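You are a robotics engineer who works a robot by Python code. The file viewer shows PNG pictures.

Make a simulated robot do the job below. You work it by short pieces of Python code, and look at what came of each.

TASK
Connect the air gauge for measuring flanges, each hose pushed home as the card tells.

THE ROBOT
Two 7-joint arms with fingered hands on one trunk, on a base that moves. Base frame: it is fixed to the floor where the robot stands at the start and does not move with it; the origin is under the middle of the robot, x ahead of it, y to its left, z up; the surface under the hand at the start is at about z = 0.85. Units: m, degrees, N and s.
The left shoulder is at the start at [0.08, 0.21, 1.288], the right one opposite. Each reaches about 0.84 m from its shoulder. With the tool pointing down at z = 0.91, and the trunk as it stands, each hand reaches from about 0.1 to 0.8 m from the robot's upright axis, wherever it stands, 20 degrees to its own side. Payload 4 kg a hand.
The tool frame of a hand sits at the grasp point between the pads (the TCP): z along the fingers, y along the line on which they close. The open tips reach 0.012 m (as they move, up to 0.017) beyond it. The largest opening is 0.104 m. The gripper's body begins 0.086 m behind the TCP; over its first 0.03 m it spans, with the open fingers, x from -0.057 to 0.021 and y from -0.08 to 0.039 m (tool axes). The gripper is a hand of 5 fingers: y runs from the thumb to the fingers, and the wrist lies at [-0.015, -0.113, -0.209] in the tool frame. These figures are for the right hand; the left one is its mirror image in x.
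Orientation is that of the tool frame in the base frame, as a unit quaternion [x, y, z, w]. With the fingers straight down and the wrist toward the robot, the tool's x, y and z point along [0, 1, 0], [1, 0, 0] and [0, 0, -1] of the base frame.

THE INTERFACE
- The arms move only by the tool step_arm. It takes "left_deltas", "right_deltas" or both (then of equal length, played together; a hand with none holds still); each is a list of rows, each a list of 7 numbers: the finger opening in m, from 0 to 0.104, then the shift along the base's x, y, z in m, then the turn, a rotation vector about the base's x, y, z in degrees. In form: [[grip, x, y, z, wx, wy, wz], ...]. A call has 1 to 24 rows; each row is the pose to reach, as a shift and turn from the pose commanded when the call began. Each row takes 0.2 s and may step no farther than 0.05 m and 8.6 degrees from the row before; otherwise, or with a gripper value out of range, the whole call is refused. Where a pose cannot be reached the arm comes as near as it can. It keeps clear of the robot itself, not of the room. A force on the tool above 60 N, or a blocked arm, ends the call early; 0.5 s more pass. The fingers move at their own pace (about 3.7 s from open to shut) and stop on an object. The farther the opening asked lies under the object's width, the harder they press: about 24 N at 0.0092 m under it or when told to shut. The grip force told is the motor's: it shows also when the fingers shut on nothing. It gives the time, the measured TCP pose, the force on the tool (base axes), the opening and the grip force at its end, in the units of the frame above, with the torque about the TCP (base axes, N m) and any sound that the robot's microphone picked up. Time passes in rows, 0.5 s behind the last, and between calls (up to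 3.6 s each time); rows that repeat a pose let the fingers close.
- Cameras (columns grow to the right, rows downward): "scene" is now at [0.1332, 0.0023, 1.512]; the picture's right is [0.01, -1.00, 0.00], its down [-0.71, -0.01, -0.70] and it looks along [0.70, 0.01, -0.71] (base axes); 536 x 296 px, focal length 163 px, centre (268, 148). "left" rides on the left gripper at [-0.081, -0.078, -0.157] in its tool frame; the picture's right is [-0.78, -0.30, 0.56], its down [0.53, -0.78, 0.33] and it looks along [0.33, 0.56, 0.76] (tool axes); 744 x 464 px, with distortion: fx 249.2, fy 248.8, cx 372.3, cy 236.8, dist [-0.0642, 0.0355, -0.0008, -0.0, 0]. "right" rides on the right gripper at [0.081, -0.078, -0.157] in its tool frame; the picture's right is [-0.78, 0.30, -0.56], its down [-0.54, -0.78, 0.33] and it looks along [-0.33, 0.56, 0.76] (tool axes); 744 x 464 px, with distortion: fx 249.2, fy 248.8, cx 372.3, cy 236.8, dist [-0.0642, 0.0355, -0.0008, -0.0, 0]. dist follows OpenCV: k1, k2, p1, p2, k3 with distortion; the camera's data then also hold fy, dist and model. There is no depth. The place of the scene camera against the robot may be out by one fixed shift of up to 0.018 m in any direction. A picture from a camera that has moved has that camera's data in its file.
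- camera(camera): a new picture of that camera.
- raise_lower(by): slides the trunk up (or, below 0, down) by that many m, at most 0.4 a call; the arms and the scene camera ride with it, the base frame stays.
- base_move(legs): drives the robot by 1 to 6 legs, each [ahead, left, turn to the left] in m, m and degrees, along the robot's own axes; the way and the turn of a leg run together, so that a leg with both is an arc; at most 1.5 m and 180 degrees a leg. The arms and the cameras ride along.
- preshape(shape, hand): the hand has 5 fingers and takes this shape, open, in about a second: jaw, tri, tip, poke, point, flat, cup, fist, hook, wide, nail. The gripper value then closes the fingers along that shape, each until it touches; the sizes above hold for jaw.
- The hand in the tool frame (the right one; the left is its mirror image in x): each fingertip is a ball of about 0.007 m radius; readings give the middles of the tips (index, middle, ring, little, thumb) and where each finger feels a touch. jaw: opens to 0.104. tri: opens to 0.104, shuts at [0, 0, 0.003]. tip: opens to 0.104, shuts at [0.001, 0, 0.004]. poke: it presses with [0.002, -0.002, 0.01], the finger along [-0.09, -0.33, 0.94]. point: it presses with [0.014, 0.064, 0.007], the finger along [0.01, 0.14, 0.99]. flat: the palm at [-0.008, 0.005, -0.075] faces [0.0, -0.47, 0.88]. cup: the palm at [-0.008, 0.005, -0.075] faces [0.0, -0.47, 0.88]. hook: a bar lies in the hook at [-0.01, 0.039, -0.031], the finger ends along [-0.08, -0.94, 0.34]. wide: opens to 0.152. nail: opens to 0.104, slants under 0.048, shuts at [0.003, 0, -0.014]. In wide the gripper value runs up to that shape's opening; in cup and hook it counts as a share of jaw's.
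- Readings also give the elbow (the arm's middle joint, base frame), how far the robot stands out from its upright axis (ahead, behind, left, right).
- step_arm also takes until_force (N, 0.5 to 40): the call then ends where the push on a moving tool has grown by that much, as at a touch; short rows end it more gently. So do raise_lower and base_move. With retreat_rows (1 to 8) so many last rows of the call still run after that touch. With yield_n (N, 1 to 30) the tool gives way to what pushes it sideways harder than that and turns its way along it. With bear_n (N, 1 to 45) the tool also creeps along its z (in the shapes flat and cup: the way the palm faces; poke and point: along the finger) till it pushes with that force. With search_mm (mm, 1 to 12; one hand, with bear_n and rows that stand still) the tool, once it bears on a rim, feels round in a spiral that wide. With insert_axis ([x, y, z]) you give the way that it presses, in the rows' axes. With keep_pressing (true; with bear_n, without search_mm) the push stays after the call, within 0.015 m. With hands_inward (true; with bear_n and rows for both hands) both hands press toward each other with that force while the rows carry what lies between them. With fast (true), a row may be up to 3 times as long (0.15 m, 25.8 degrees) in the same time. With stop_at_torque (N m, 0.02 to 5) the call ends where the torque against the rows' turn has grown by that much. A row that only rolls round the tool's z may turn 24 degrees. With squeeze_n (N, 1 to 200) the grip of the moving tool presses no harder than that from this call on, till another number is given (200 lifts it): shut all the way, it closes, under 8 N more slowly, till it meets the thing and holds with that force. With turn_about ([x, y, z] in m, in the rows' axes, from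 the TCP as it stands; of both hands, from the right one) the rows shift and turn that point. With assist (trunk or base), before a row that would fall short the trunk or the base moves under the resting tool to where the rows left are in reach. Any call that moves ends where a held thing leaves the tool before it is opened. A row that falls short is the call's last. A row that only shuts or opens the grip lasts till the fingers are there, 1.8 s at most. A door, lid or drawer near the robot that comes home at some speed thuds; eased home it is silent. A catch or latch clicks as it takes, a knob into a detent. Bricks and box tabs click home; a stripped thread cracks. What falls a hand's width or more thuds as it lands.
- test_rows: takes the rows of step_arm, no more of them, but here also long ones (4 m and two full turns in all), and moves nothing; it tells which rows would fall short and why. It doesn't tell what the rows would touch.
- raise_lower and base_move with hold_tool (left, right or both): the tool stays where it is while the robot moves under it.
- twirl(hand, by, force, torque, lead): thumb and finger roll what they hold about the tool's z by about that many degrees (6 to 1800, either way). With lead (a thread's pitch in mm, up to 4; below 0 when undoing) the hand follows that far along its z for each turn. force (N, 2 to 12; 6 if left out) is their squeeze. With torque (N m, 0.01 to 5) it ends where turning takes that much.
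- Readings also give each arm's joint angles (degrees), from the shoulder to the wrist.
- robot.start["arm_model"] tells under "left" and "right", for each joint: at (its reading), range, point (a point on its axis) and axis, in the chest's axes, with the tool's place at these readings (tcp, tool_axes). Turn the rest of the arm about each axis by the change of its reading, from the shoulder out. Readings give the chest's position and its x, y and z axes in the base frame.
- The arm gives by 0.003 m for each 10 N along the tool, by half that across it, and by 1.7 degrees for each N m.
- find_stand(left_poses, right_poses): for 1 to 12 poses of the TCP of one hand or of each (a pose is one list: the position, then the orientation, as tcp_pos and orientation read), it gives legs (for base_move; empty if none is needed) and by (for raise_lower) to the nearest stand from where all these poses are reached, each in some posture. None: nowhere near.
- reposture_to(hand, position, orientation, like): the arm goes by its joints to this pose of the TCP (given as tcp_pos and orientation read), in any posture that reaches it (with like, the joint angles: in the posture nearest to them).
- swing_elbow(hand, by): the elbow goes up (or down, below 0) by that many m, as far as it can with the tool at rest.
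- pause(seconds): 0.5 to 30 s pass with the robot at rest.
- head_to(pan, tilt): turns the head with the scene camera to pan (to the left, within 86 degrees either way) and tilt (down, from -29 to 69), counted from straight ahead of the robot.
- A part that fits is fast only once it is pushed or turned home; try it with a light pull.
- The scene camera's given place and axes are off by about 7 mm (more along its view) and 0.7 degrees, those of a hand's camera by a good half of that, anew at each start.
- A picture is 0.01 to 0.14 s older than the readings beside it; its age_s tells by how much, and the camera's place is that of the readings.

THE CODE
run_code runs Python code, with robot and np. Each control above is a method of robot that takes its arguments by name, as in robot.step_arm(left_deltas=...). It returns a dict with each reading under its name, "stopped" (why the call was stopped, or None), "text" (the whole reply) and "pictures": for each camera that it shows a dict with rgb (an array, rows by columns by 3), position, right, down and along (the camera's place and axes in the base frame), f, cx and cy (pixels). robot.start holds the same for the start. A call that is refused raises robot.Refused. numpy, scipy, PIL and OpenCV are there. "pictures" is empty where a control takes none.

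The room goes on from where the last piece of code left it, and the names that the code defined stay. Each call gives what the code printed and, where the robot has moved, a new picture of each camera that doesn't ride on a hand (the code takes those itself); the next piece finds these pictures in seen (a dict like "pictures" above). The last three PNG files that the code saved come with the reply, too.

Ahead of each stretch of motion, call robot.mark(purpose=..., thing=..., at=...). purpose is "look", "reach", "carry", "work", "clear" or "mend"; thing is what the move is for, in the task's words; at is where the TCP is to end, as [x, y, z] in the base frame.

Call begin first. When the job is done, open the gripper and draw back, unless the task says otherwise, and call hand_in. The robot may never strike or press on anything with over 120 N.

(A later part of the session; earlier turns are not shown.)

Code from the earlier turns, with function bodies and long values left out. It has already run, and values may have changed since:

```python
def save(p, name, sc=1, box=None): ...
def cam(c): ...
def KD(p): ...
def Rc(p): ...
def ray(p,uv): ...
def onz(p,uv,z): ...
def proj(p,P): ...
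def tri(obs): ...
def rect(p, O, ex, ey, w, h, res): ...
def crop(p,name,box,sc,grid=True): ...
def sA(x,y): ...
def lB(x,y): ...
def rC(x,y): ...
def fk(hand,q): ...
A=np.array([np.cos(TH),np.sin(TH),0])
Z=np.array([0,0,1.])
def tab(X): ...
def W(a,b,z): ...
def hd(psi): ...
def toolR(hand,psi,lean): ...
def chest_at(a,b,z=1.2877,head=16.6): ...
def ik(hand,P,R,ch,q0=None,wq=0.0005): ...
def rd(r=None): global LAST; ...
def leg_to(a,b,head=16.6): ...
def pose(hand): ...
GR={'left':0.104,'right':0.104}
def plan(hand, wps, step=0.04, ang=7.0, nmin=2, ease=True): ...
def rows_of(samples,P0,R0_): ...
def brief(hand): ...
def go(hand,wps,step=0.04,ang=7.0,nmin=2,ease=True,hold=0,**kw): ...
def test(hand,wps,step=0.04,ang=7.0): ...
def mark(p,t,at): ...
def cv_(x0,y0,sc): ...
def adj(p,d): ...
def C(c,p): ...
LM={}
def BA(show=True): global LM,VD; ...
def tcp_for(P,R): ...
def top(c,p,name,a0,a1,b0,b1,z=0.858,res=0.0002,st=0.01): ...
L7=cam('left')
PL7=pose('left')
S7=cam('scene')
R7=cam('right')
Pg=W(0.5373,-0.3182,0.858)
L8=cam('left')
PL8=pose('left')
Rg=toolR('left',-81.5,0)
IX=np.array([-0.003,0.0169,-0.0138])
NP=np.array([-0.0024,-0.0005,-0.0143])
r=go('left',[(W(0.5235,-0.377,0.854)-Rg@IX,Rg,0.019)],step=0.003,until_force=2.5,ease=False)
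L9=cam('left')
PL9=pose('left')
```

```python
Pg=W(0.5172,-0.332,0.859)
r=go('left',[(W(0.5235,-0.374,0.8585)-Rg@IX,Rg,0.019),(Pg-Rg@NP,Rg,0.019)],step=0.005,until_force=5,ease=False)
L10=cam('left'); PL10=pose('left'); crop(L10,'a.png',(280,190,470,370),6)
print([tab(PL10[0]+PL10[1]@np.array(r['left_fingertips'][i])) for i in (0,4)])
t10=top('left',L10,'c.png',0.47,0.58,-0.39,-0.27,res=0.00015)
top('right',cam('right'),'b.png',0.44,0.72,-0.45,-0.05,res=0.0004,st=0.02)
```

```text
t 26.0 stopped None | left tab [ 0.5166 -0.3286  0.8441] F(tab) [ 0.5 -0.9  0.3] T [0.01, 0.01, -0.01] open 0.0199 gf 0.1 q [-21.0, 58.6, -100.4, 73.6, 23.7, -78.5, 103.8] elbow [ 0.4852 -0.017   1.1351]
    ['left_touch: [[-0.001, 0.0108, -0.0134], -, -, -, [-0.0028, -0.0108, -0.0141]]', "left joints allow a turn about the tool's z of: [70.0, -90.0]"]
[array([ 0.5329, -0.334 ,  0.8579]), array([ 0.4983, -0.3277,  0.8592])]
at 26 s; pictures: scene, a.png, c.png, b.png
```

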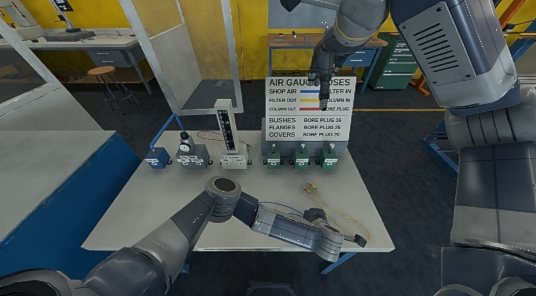

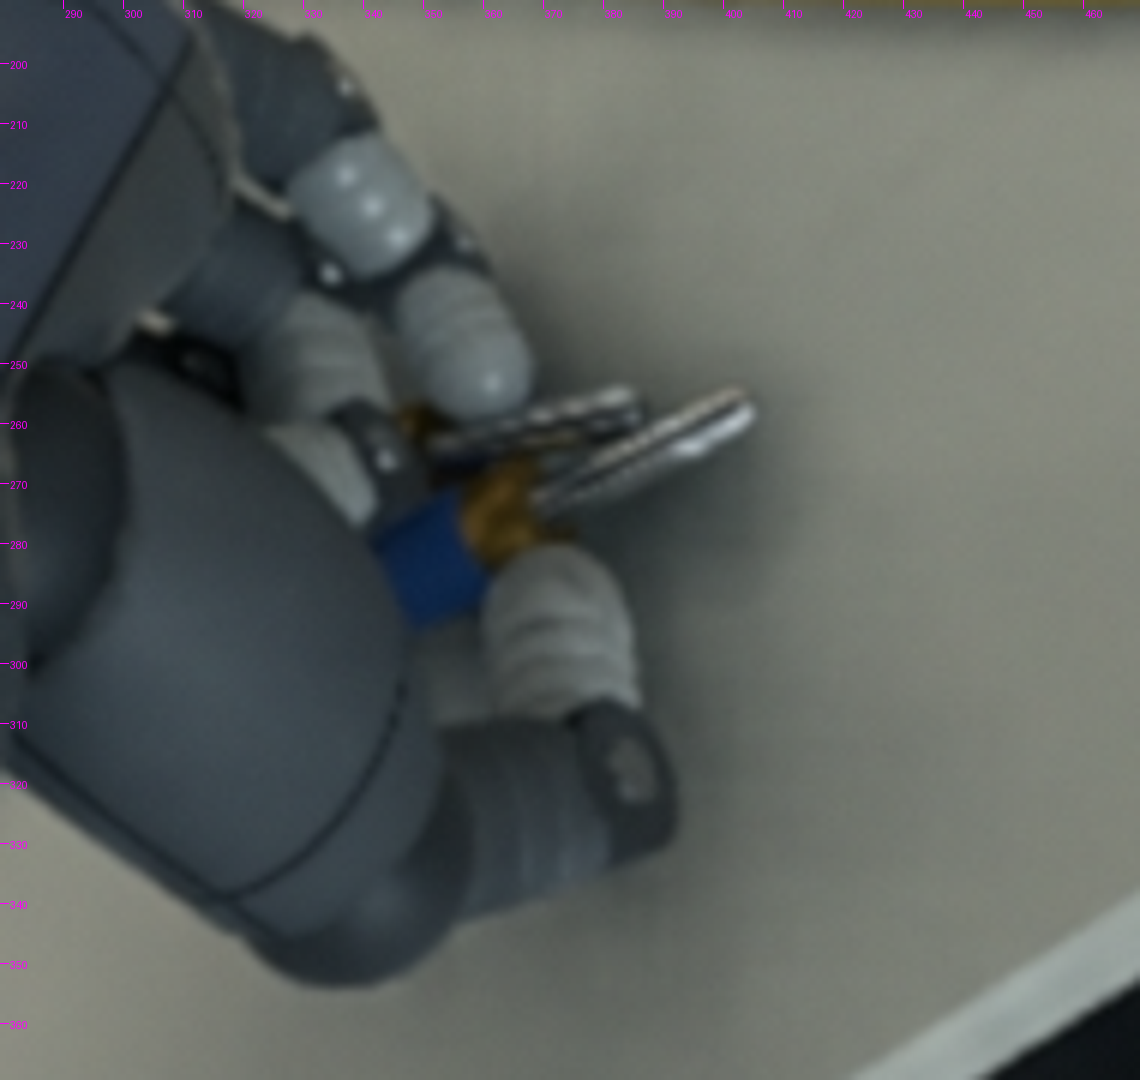

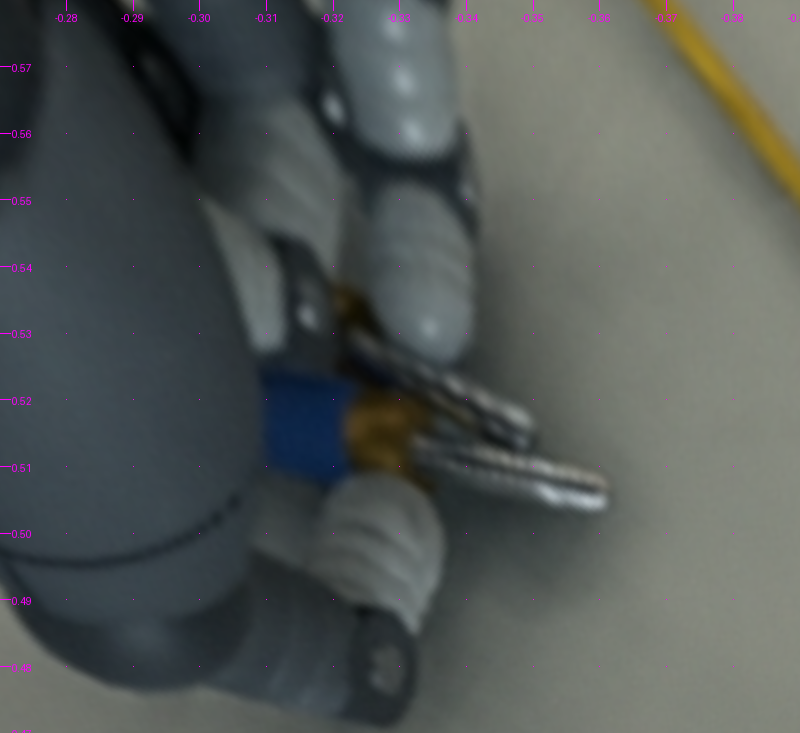

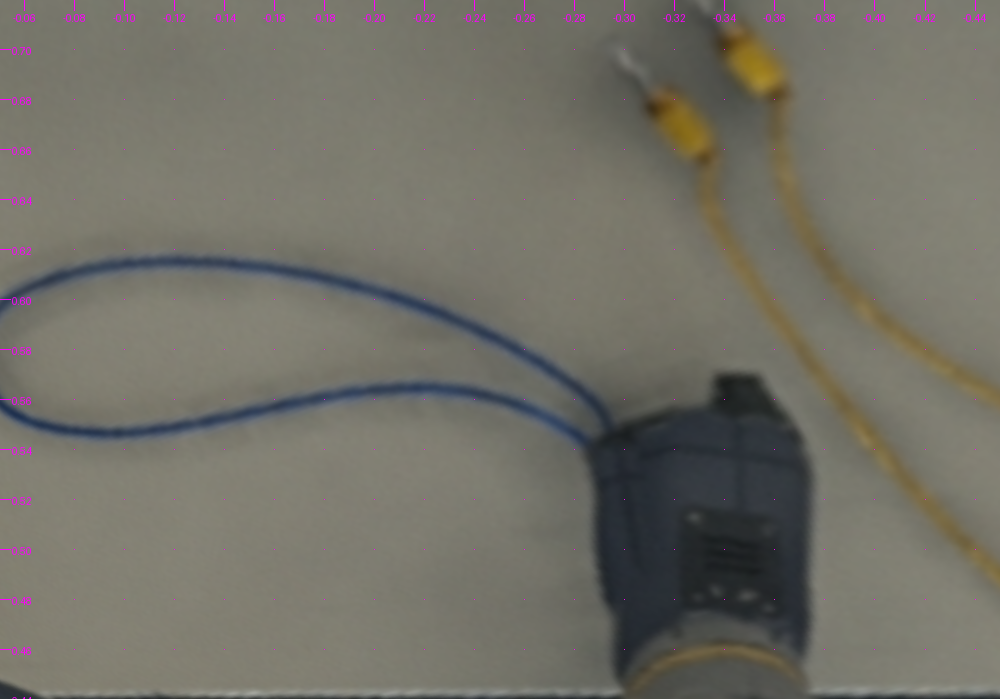

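```python
Rg=toolR('left',-86,0)
mark('mend','blue hose plug, parting it from the other',W(0.488,-0.406,0.845))
r=go('left',[(W(0.5062,-0.359,0.859)-Rg@NP,Rg,0.019)],step=0.008,ang=2,ease=False)
L11=cam('left'); PL11=pose('left')
print([tab(PL11[0]+PL11[1]@np.array(r['left_fingertips'][i])) for i in (0,4)])
t11=top('left',L11,'c.png',0.46,0.57,-0.41,-0.29,res=0.00015)
```

```text
t 27.8 stopped None | left tab [ 0.5079 -0.3559  0.8461] F(tab) [-0.4 -0.5  0.1] T [-0.04, 0.02, 0.0] open 0.0189 gf 0.0 q [-25.7, 58.9, -98.8, 70.0, 23.7, -76.3, 101.1] elbow [ 0.4783 -0.0365  1.136 ]
    ["left joints allow a turn about the tool's z of: [60.0, -80.0]"]
[array([ 0.5236, -0.3625,  0.86  ]), array([ 0.4896, -0.3537,  0.861 ])]
at 28 s; pictures: scene, c.png
```

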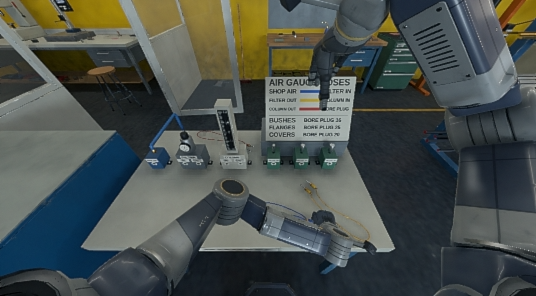

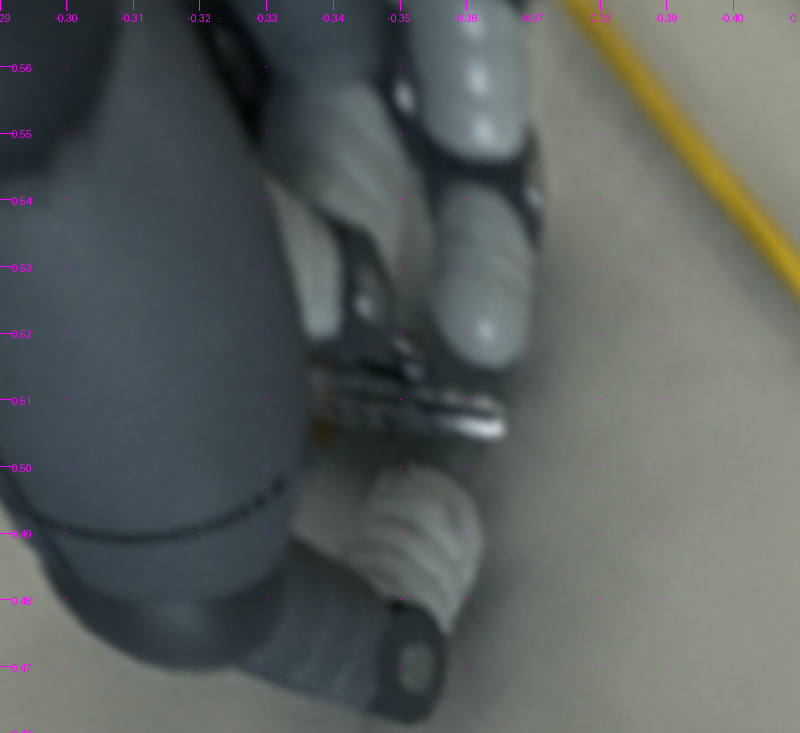

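```python
def rel(hand,rows,**kw):
    rr=[[float(g)]+[float(v) for v in d]+[0,0,0] for g,d in rows]
    r=rd(robot.step_arm(**{hand+'_deltas':rr},**kw)); GR[hand]=rr[-1][0]; brief(hand); return r
d=W(0.001,-0.003,-0.002)
r=rel('left',[(0.014,d),(0.0,d),(0.0,d)],squeeze_n=6)
print(r['left_fingertips'])
top('left',cam('left'),'a.png',0.46,0.57,-0.41,-0.29,res=0.00015)
if 0.002<r['left_opening']<0.010:
    P,R=pose('left')
    r=go('left',[(P+W(-0.016,-0.047,0.001),R,0.0)],step=0.01)
L12=cam('left'); t12=top('left',L12,'c.png',0.45,0.57,-0.44,-0.30,res=0.00015)
top('right',cam('right'),'b.png',0.44,0.72,-0.45,-0.05,res=0.0004,st=0.02)
```

```text
t 29.6 stopped None | left tab [ 0.5102 -0.3598  0.8425] F(tab) [-0.4  0.4  0. ] T [-0.02, 0.01, 0.01] open 0.0028 gf 6.0 q [-26.5, 58.9, -98.4, 68.6, 23.8, -75.7, 100.8] elbow [ 0.4754 -0.0423  1.1373]
    ['left_mean force: [0.14, 0.33, 0.06]', 'left_touch: [[-0.0034, 0.0008, -0.0138], -, -, -, [-0.0032, -0.0053, -0.0151]]', 'right_mean force: [0.15, -0.46, -0.27]', "left joints allow a turn about the tool's z of: [60.0, -70.0]"]
[[-0.0039, 0.0059, -0.0142], [0.0077, -0.0039, -0.0534], [0.0253, -0.0076, -0.0612], [0.0351, -0.0086, -0.0664], [-0.0027, -0.011, -0.0159]]
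t 31.5 stopped None | left tab [ 0.4935 -0.4069  0.8447] F(tab) [ 0.5 -0.1  0.8] T [0.02, 0.01, 0.03] open 0.002 gf 6.7 q [-37.8, 60.4, -94.1, 57.9, 26.8, -74.6, 100.4] elbow [ 0.4544 -0.0882  1.1437]
    ['left_touch: [[-0.003, 0.0008, -0.0145], -, -, -, [-0.0022, -0.0052, -0.0137]]', "left joints allow a turn about the tool's z of: [70.0, -50.0]"]
at 31 s; pictures: scene, a.png, c.png, b.png
```

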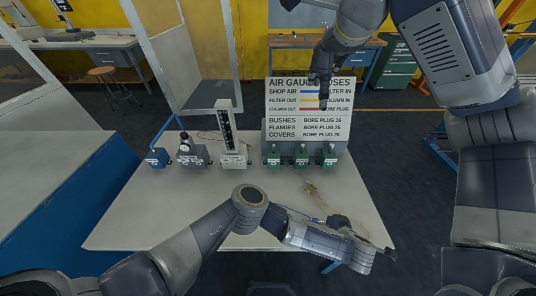

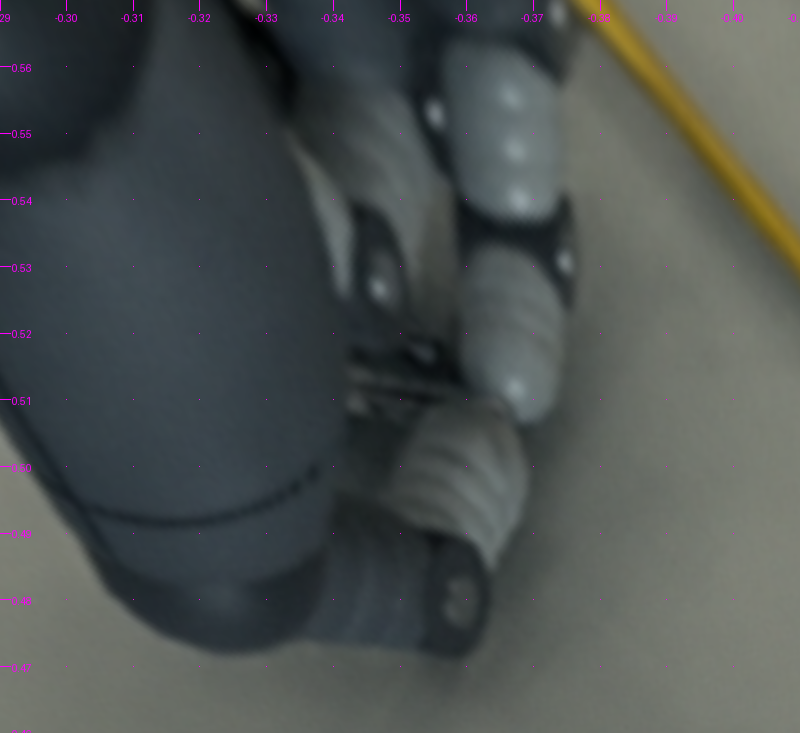

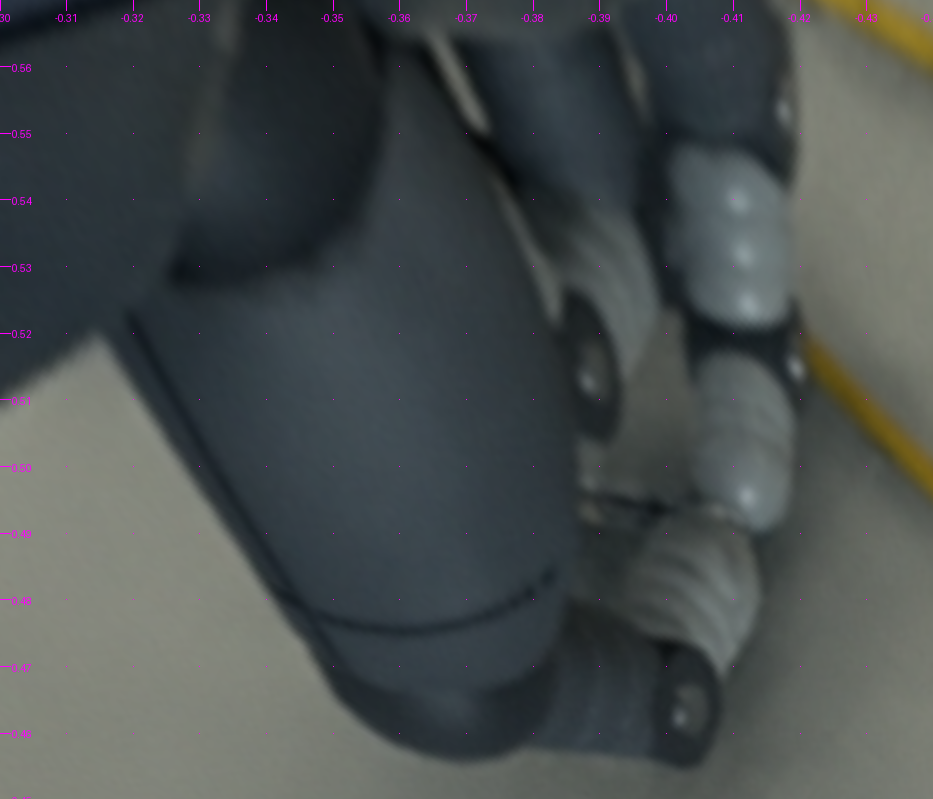

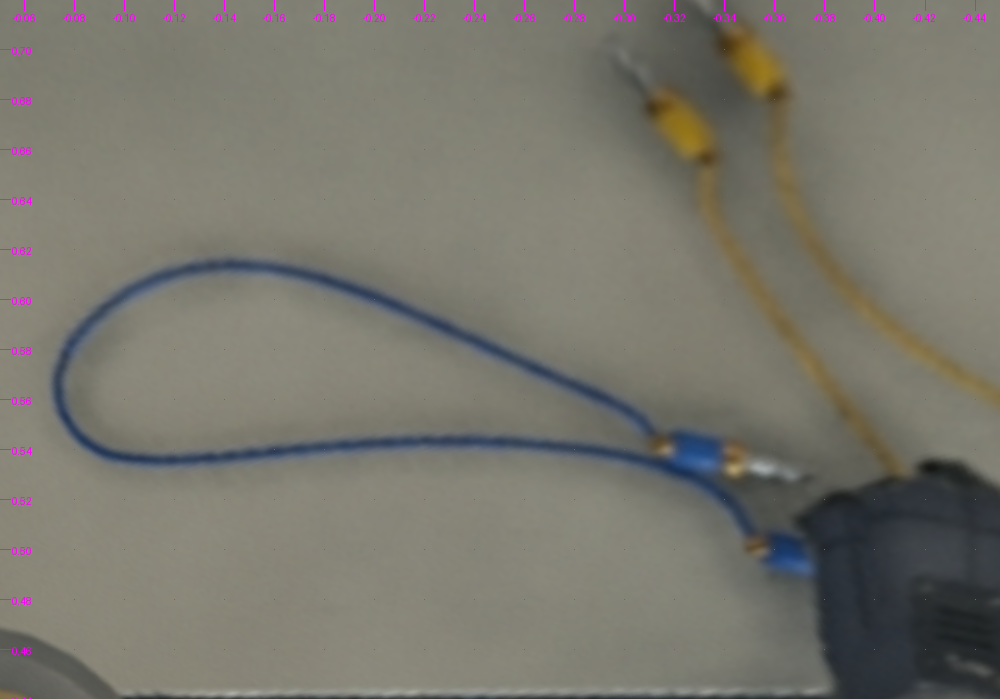

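```python
mark('mend','blue hose plug, new grip on the sleeve',W(0.498,-0.364,0.845))
r=rel('left',[(0.024,np.zeros(3))])
top('right',cam('right'),'b.png',0.44,0.60,-0.45,-0.25,res=0.0002,st=0.01)
L13=cam('left'); t13=top('left',L13,'c.png',0.45,0.57,-0.44,-0.30,res=0.00015)
```

```text
t 33.0 stopped None | left tab [ 0.4936 -0.4069  0.8447] F(tab) [-0.3 -0.4 -0.4] T [0.0, 0.02, -0.01] open 0.0234 gf 0.0 q [-37.8, 60.4, -94.1, 57.9, 26.8, -74.6, 100.4] elbow [ 0.4544 -0.0882  1.1437]
    ['left_mean force: [0.0, -0.14, -0.15]', 'right_mean force: [-0.17, -0.05, -0.05]', "left joints allow a turn about the tool's z of: [70.0, -50.0]"]
at 33 s; pictures: scene, b.png, c.png
```

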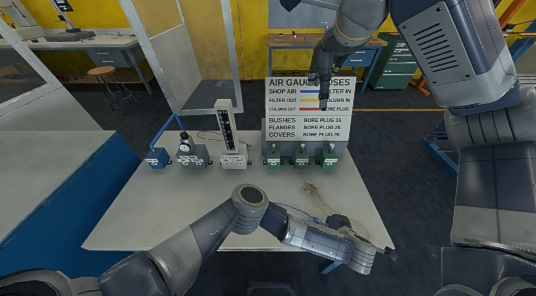

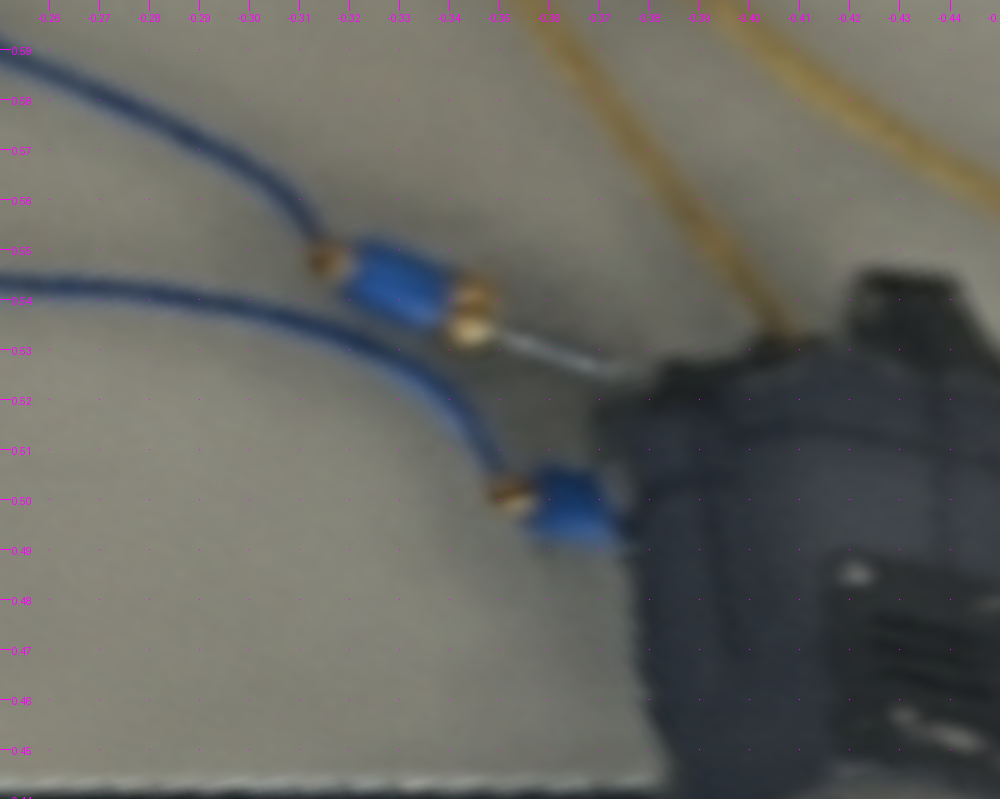

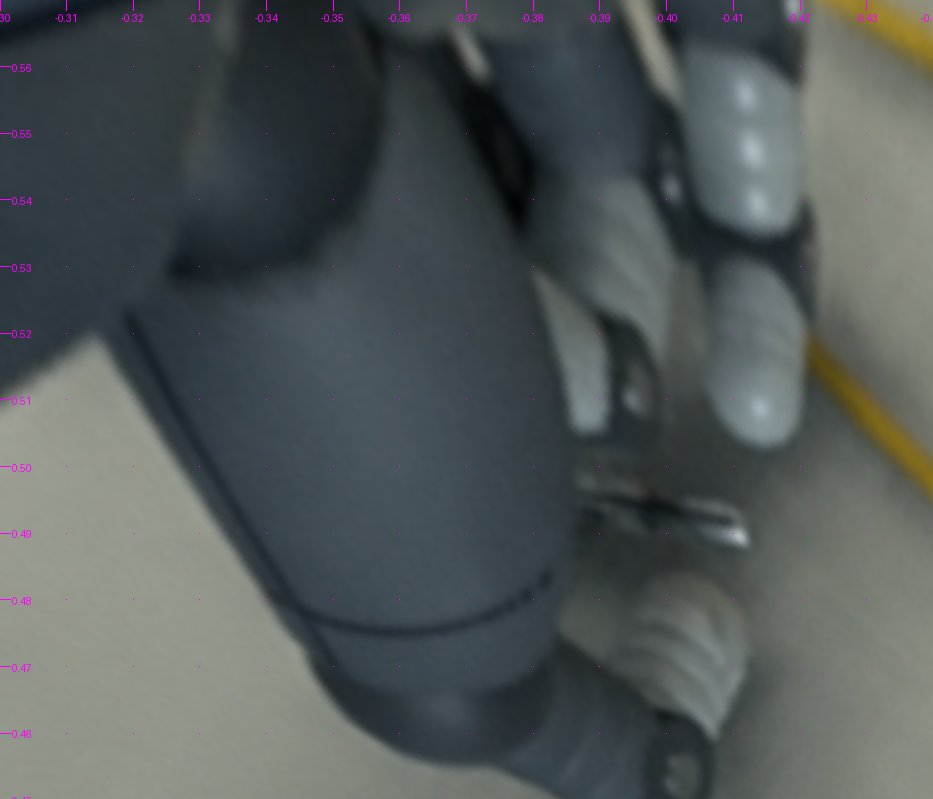

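```python
Rg=toolR('left',-83.5,0); Pg=W(0.497,-0.3665,0.8595)
r=go('left',[(Pg-Rg@NP,Rg,0.024)],step=0.01)
L14=cam('left'); PL14=pose('left'); t14=top('left',L14,'c.png',0.45,0.57,-0.44,-0.30,res=0.00015)
print([tab(PL14[0]+PL14[1]@np.array(r['left_fingertips'][i])) for i in (0,4)])
```

```text
t 34.7 stopped None | left tab [ 0.4973 -0.3639  0.8444] F(tab) [-1.1 -0.3  0.8] T [0.02, -0.03, -0.01] open 0.0236 gf 0.0 q [-29.0, 58.6, -97.2, 67.9, 24.4, -78.0, 103.1] elbow [ 0.4726 -0.0511  1.134 ]
    ["left joints allow a turn about the tool's z of: [70.0, -70.0]"]
[array([ 0.5155, -0.3696,  0.8579]), array([ 0.478 , -0.3624,  0.8591])]
at 35 s; pictures: scene, c.png
```

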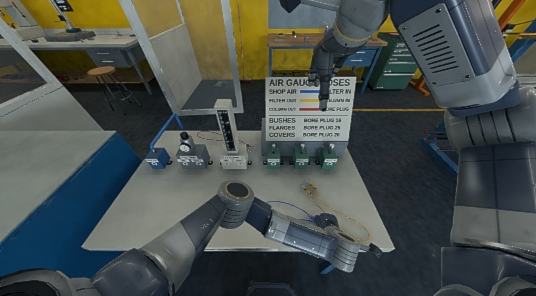

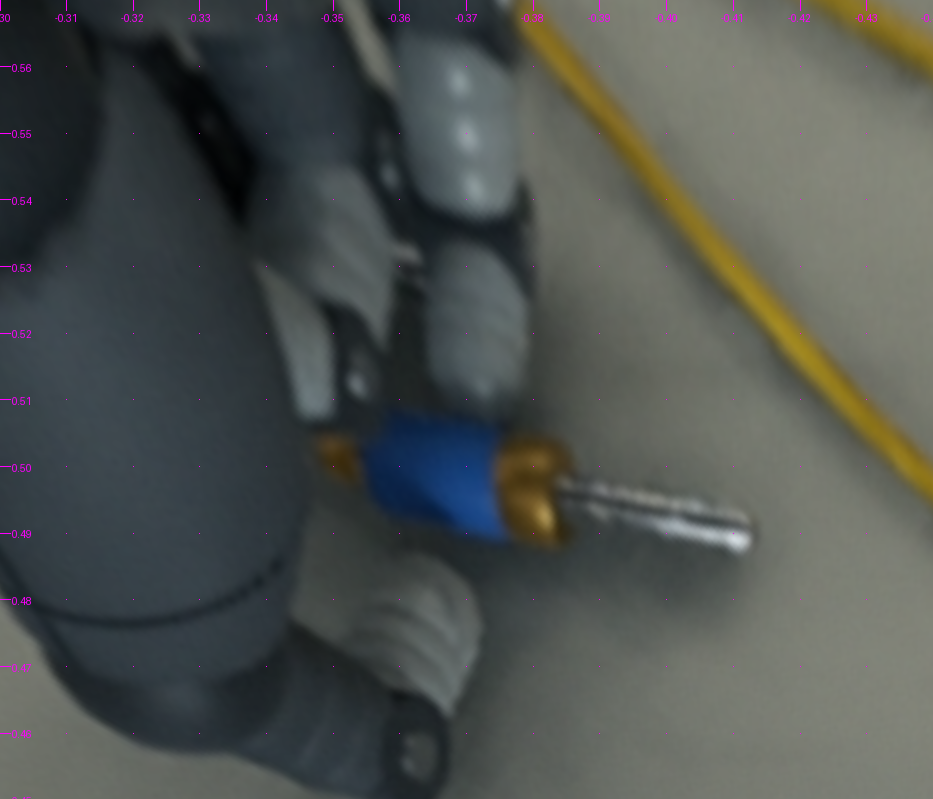

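```python
d=W(0.0005,0.0015,-0.002)
r=rel('left',[(0.024,d)]*3,bear_n=3)
r=rel('left',[(0.0,np.zeros(3))]*2,bear_n=3,squeeze_n=8)
print(r['left_fingertips'])
L15=cam('left'); PL15=pose('left'); t15=top('left',L15,'c.png',0.45,0.57,-0.44,-0.30,res=0.00015); crop(L15,'a.png',(300,210,460,340),8)
```

```text
t 35.8 stopped None | left tab [ 0.4985 -0.3617  0.8427] F(tab) [-0.3 -1.1  3.5] T [-0.04, -0.05, 0.01] open 0.0241 gf 0.0 q [-28.7, 58.3, -97.4, 67.7, 23.9, -77.6, 103.2] elbow [ 0.4694 -0.0459  1.1336]
    ['left_mean force: [0.19, -1.16, 3.55]', 'left_touch: [[-0.0047, 0.0154, -0.0081], -, -, -, [-0.0021, -0.0197, -0.0074]]', 'right_mean force: [-0.13, -0.19, -0.1]', "left joints allow a turn about the tool's z of: [70.0, -70.0]"]
t 37.5 stopped None | left tab [ 0.4991 -0.362   0.8427] F(tab) [0.8 0.4 2.9] T [-0.04, -0.02, 0.01] open 0.0107 gf 8.1 q [-28.7, 58.2, -97.4, 67.8, 24.0, -77.8, 103.2] elbow [ 0.4694 -0.0459  1.1336]
    ['left_mean force: [0.82, 0.48, 2.33]', 'left_touch: [[-0.0052, 0.0096, -0.0126], -, -, -, [-0.0026, -0.0073, -0.0158]]', 'right_mean force: [-0.18, -0.32, 0.17]', "left joints allow a turn about the tool's z of: [70.0, -70.0]"]
[[-0.0035, 0.0108, -0.0139], [0.0086, -0.0042, -0.0535], [0.0253, -0.0067, -0.0615], [0.0357, -0.0072, -0.0683], [-0.0029, -0.014, -0.016]]
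at 38 s; pictures: scene, c.png, a.png
```

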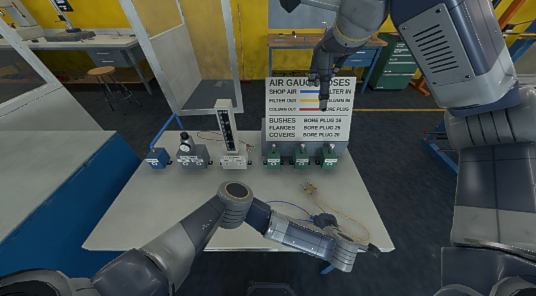

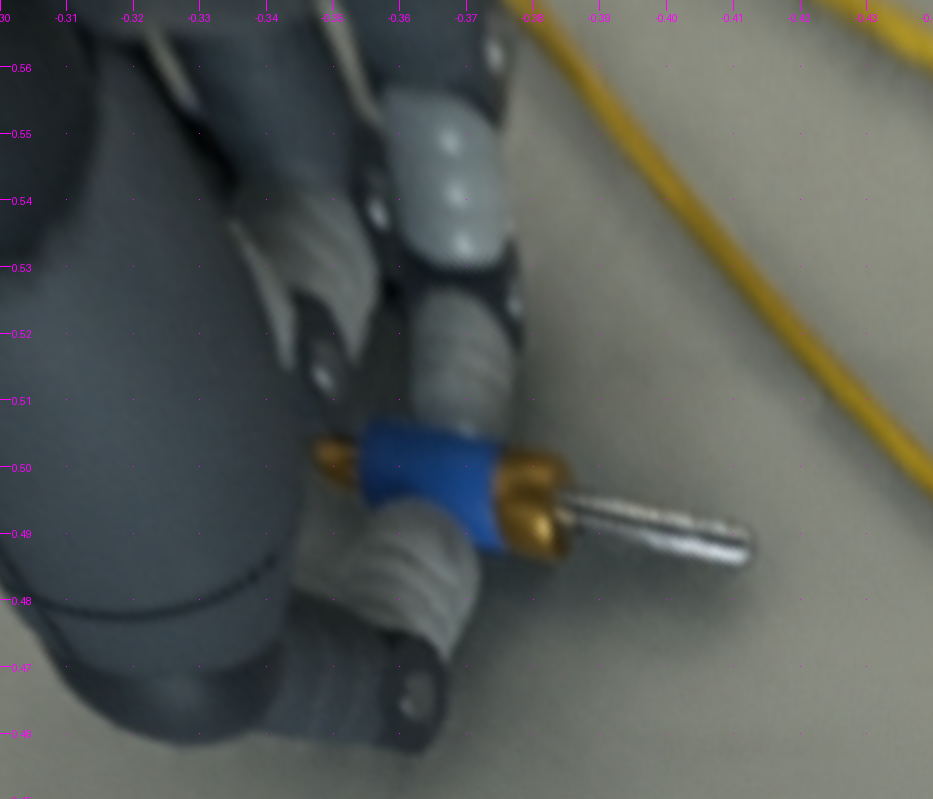

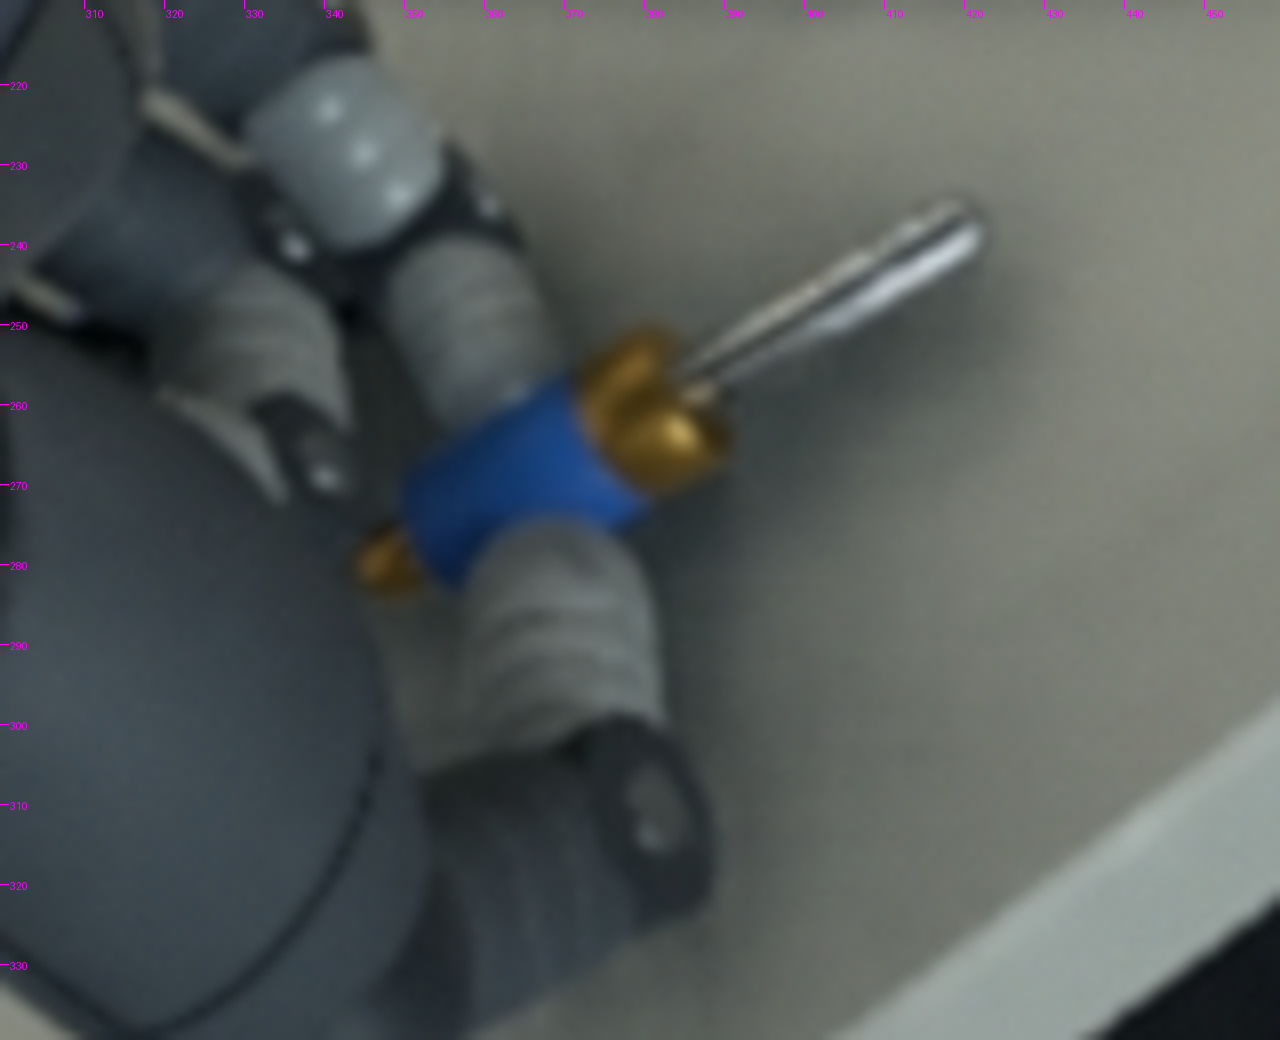

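```python
mark('carry','blue hose',LM['fin']-0.1*A)
r=rel('left',[(0.0,Z*h) for h in (0.003,0.009,0.017,0.025,0.032)])
print(r['left_fingertips'])
L16=cam('left'); PL16=pose('left'); crop(L16,'a.png',(300,210,460,340),8)
R16=cam('right'); crop(R16,'b.png',(200,340,320,460),9)
S16=cam('scene'); crop(S16,'c.png',(290,190,400,280),10)
```

```text
t 39.0 stopped None | left tab [ 0.4978 -0.3625  0.8738] F(tab) [0.3 0.  0.4] T [0.02, -0.01, -0.05] open 0.0092 gf 8.0 q [-27.4, 60.4, -95.3, 72.2, 25.3, -81.9, 101.4] elbow [ 0.479  -0.044   1.1429]
    ['left_touch: [[-0.0039, 0.0056, -0.0148], -, -, -, [-0.0028, -0.0066, -0.0157]]', "left joints allow a turn about the tool's z of: [70.0, -80.0]"]
[[-0.0035, 0.0108, -0.0139], [0.008, -0.0022, -0.0597], [0.0246, -0.0054, -0.0649], [0.0364, -0.0058, -0.0713], [-0.0029, -0.014, -0.016]]
at 39 s; pictures: scene, a.png, b.png, c.png
```

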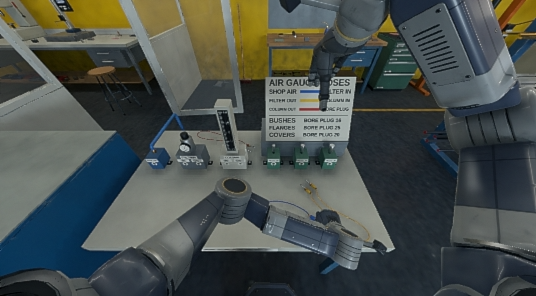

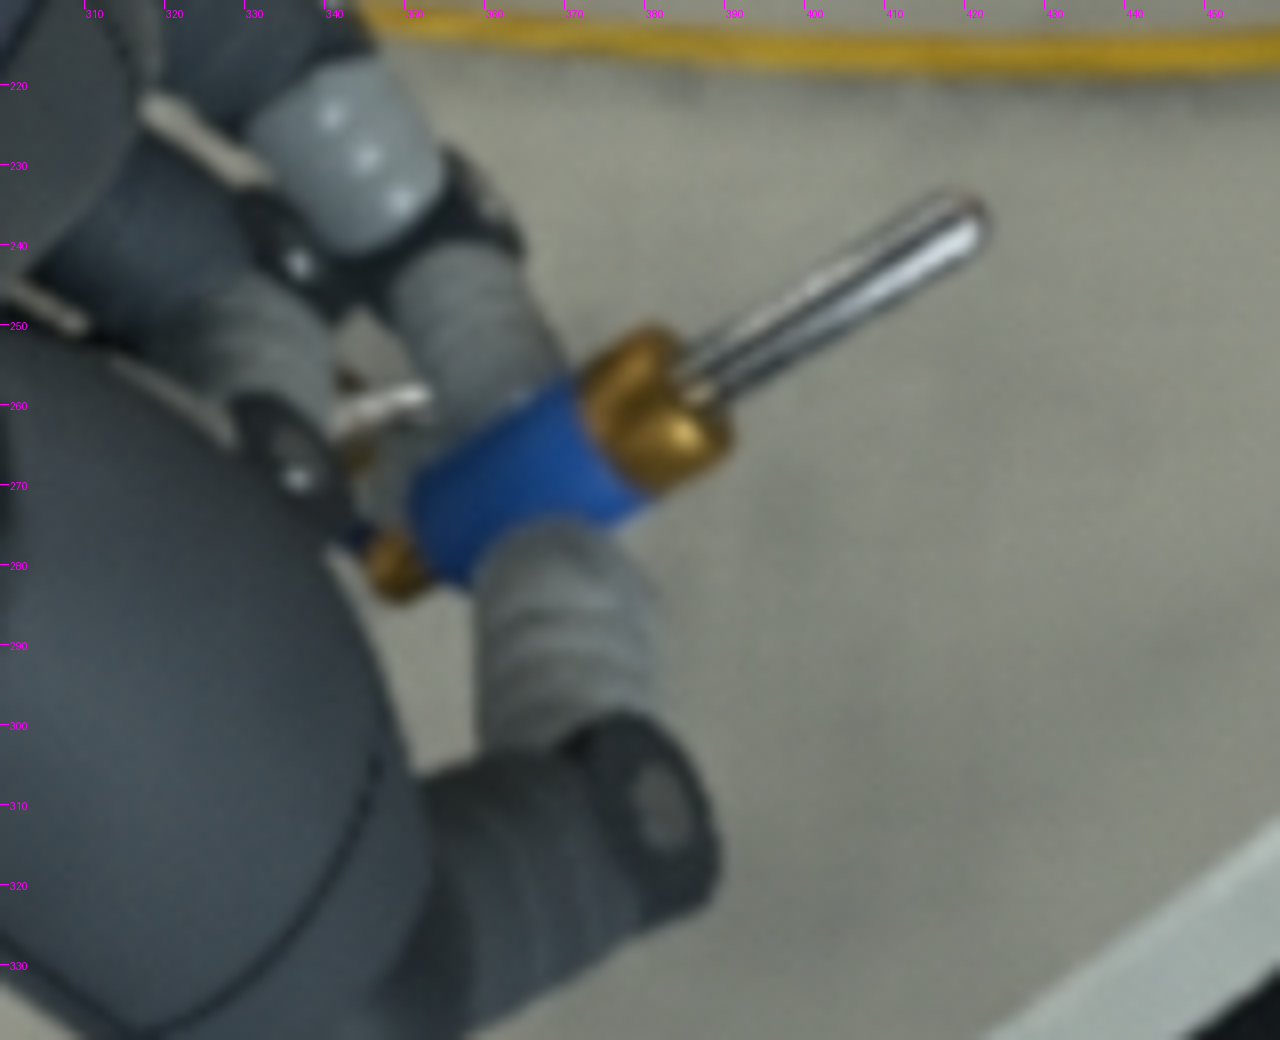

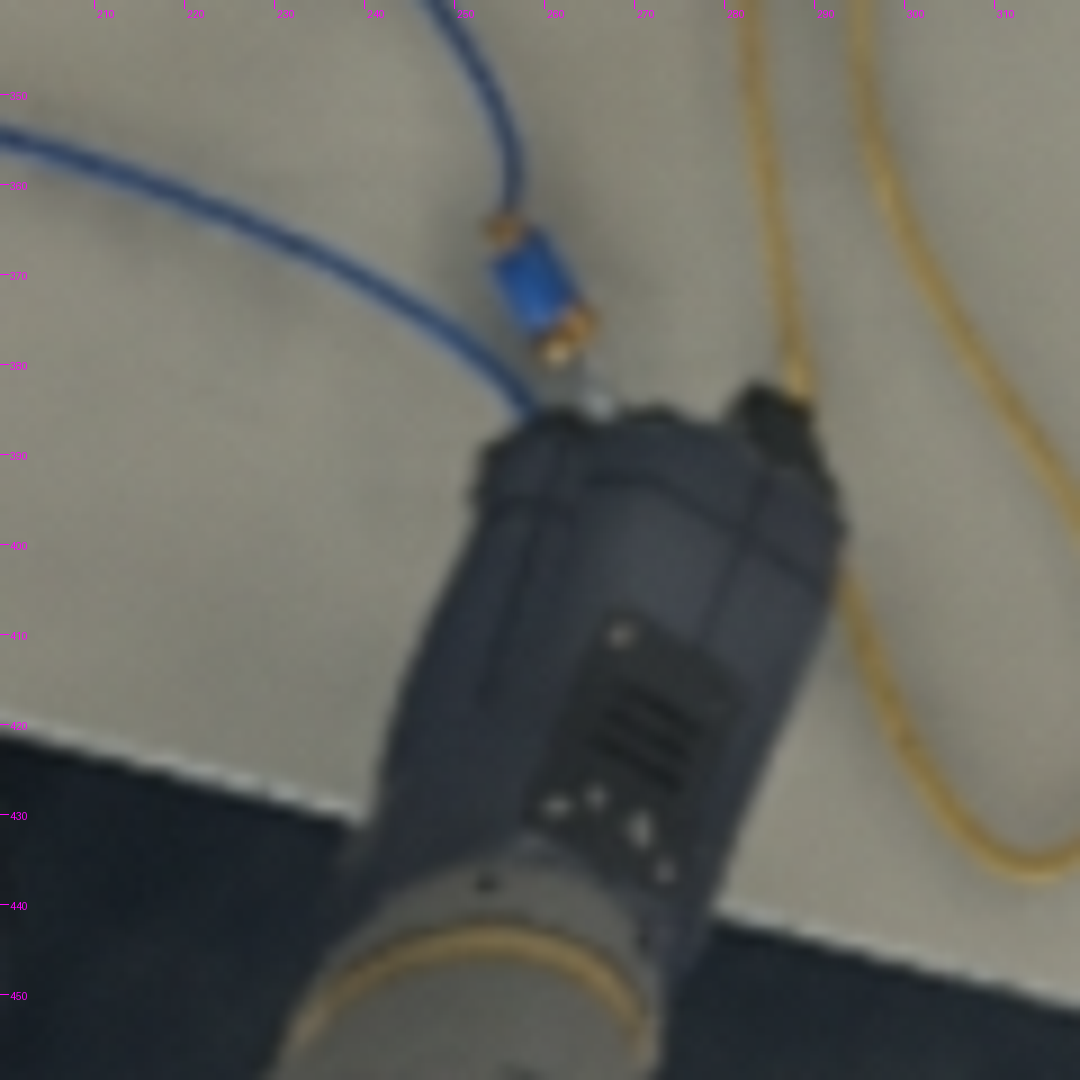

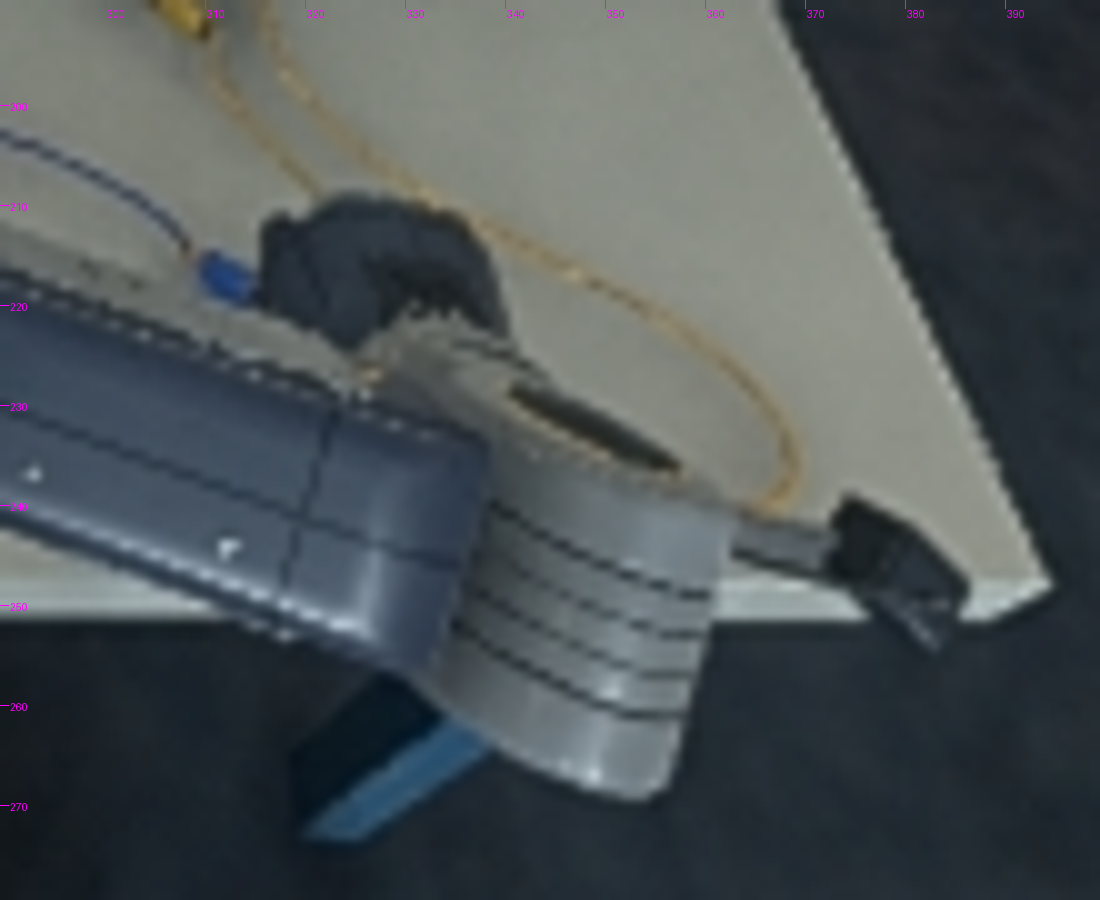

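```python
g8=cv_(300,210,8)
def inhand(hand,p,PL,tipuv,tailuv,z=-0.0152,ztip=None):
    P,R=PL; out=[]
    for uv,zz in ((tipuv,z if ztip is None else ztip),(tailuv,z)):
        o,d=ray(C(hand,p),uv); o=R.T@(o-P); d=R.T@d; out.append(o+d*(zz-o[2])/d[2])
    return out
for p,PL,a_,b_ in ((L15,PL15,g8(967,218),g8(372,572)),(L16,PL16,g8(970,213),g8(380,577))):
    t_,e_=inhand('left',p,PL,a_,b_); print(t_.round(4),e_.round(4),np.linalg.norm(t_-e_),np.degrees(np.arctan2((t_-e_)[1],-(t_-e_)[0])))
mark('carry','blue hose to SHOP AIR',LM['shop']-0.06*A-0.015*Z)
wps=[(W(0.52,-0.22,0.925),toolR('left',-70,0),0.0),(W(0.56,0.05,0.925),toolR('left',-45,0),0.0),(W(0.60,0.31,0.90),toolR('left',-15,0),0.0)]
test('left',wps+[(W(0.66,0.434,0.88),toolR('left',19,0),0.0),(W(0.78,0.434,0.88),toolR('left',19,0),0.0)])
```

```text
[-0.0513 -0.0018 -0.0152] [ 0.0137  0.0001 -0.0152] 0.06503237970314983 -1.6765663405836901
[-0.0495 -0.0016 -0.0152] [ 0.0149 -0.001  -0.0152] 0.06434149773675847 -0.5443940849203496
24 left hand would fall short: row 24 (row 24: joint 4 at its end (1 is at the shoulder); short by 0.031 m and 0.0 degrees; the last pose is in reach with the trunk moved by -0.15 m; with assist the robot looks for a place from which the rows are in reach)
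left fingertips at the last pose, as now bent (base frame): [[0.624, 0.65, 0.894], [0.617, 0.634, 0.939], [0.602, 0.626, 0.945], [0.591, 0.621, 0.951], [0.631, 0.627, 0.896]]
at 39 s; pictures: scene
```

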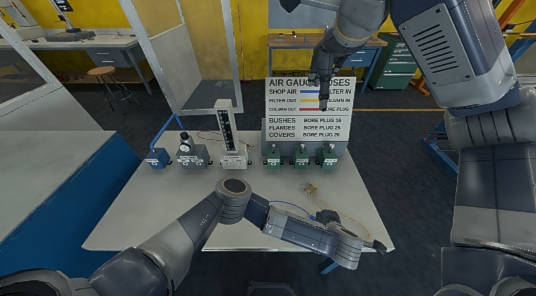

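```python
r=go('left',[(W(0.515,-0.24,0.92),toolR('left',-70,0),0.0),(W(0.535,0.0,0.92),toolR('left',-42,0),0.0),(W(0.555,0.21,0.90),toolR('left',-15,0),0.0)])
if not r['stopped']:
    L17=cam('left'); PL17=pose('left')
    r=rd(robot.base_move(legs=[leg_to(0.20,-0.05,16.8)])); brief('left'); print(r['robot x, y, heading'],tab(r['robot x, y, heading'][:2]+[0]))
L18=cam('left'); PL18=pose('left'); save(L18,'a.png',2)
R18=cam('right'); save(R18,'b.png',2); S18=cam('scene'); save(S18,'c.png',3)
```

```text
t 43.6 stopped None | left tab [0.5573 0.2067 0.9014] F(tab) [ 0.7 -0.2  0.2] T [0.01, -0.01, 0.01] open 0.0096 gf 8.1 q [72.6, 73.9, -122.2, 111.0, 25.7, -82.2, 117.3] elbow [0.3093 0.3421 1.2147]
    ['left_touch: [[-0.0031, 0.0061, -0.0138], -, -, -, [-0.0029, -0.0078, -0.0156]]', "left joints allow a turn about the tool's z of: [360.0, -80.0]"]
t 45.6 stopped None | left tab [0.5972 0.3158 0.9011] F(tab) [ 0.6  0.3 -0.4] T [-0.03, 0.01, 0.01] open 0.0095 gf 7.7 q [72.5, 73.9, -121.8, 110.8, 26.5, -82.6, 117.1] elbow [0.3492 0.4457 1.2153]
    ['left_touch: [[-0.0026, 0.0056, -0.014], -, -, -, [-0.003, -0.0074, -0.0146]]']
[0.2073, 0.0121, 16.8] [ 0.2021 -0.0476  0.    ]
at 46 s; pictures: scene, a.png, b.png, c.png
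```

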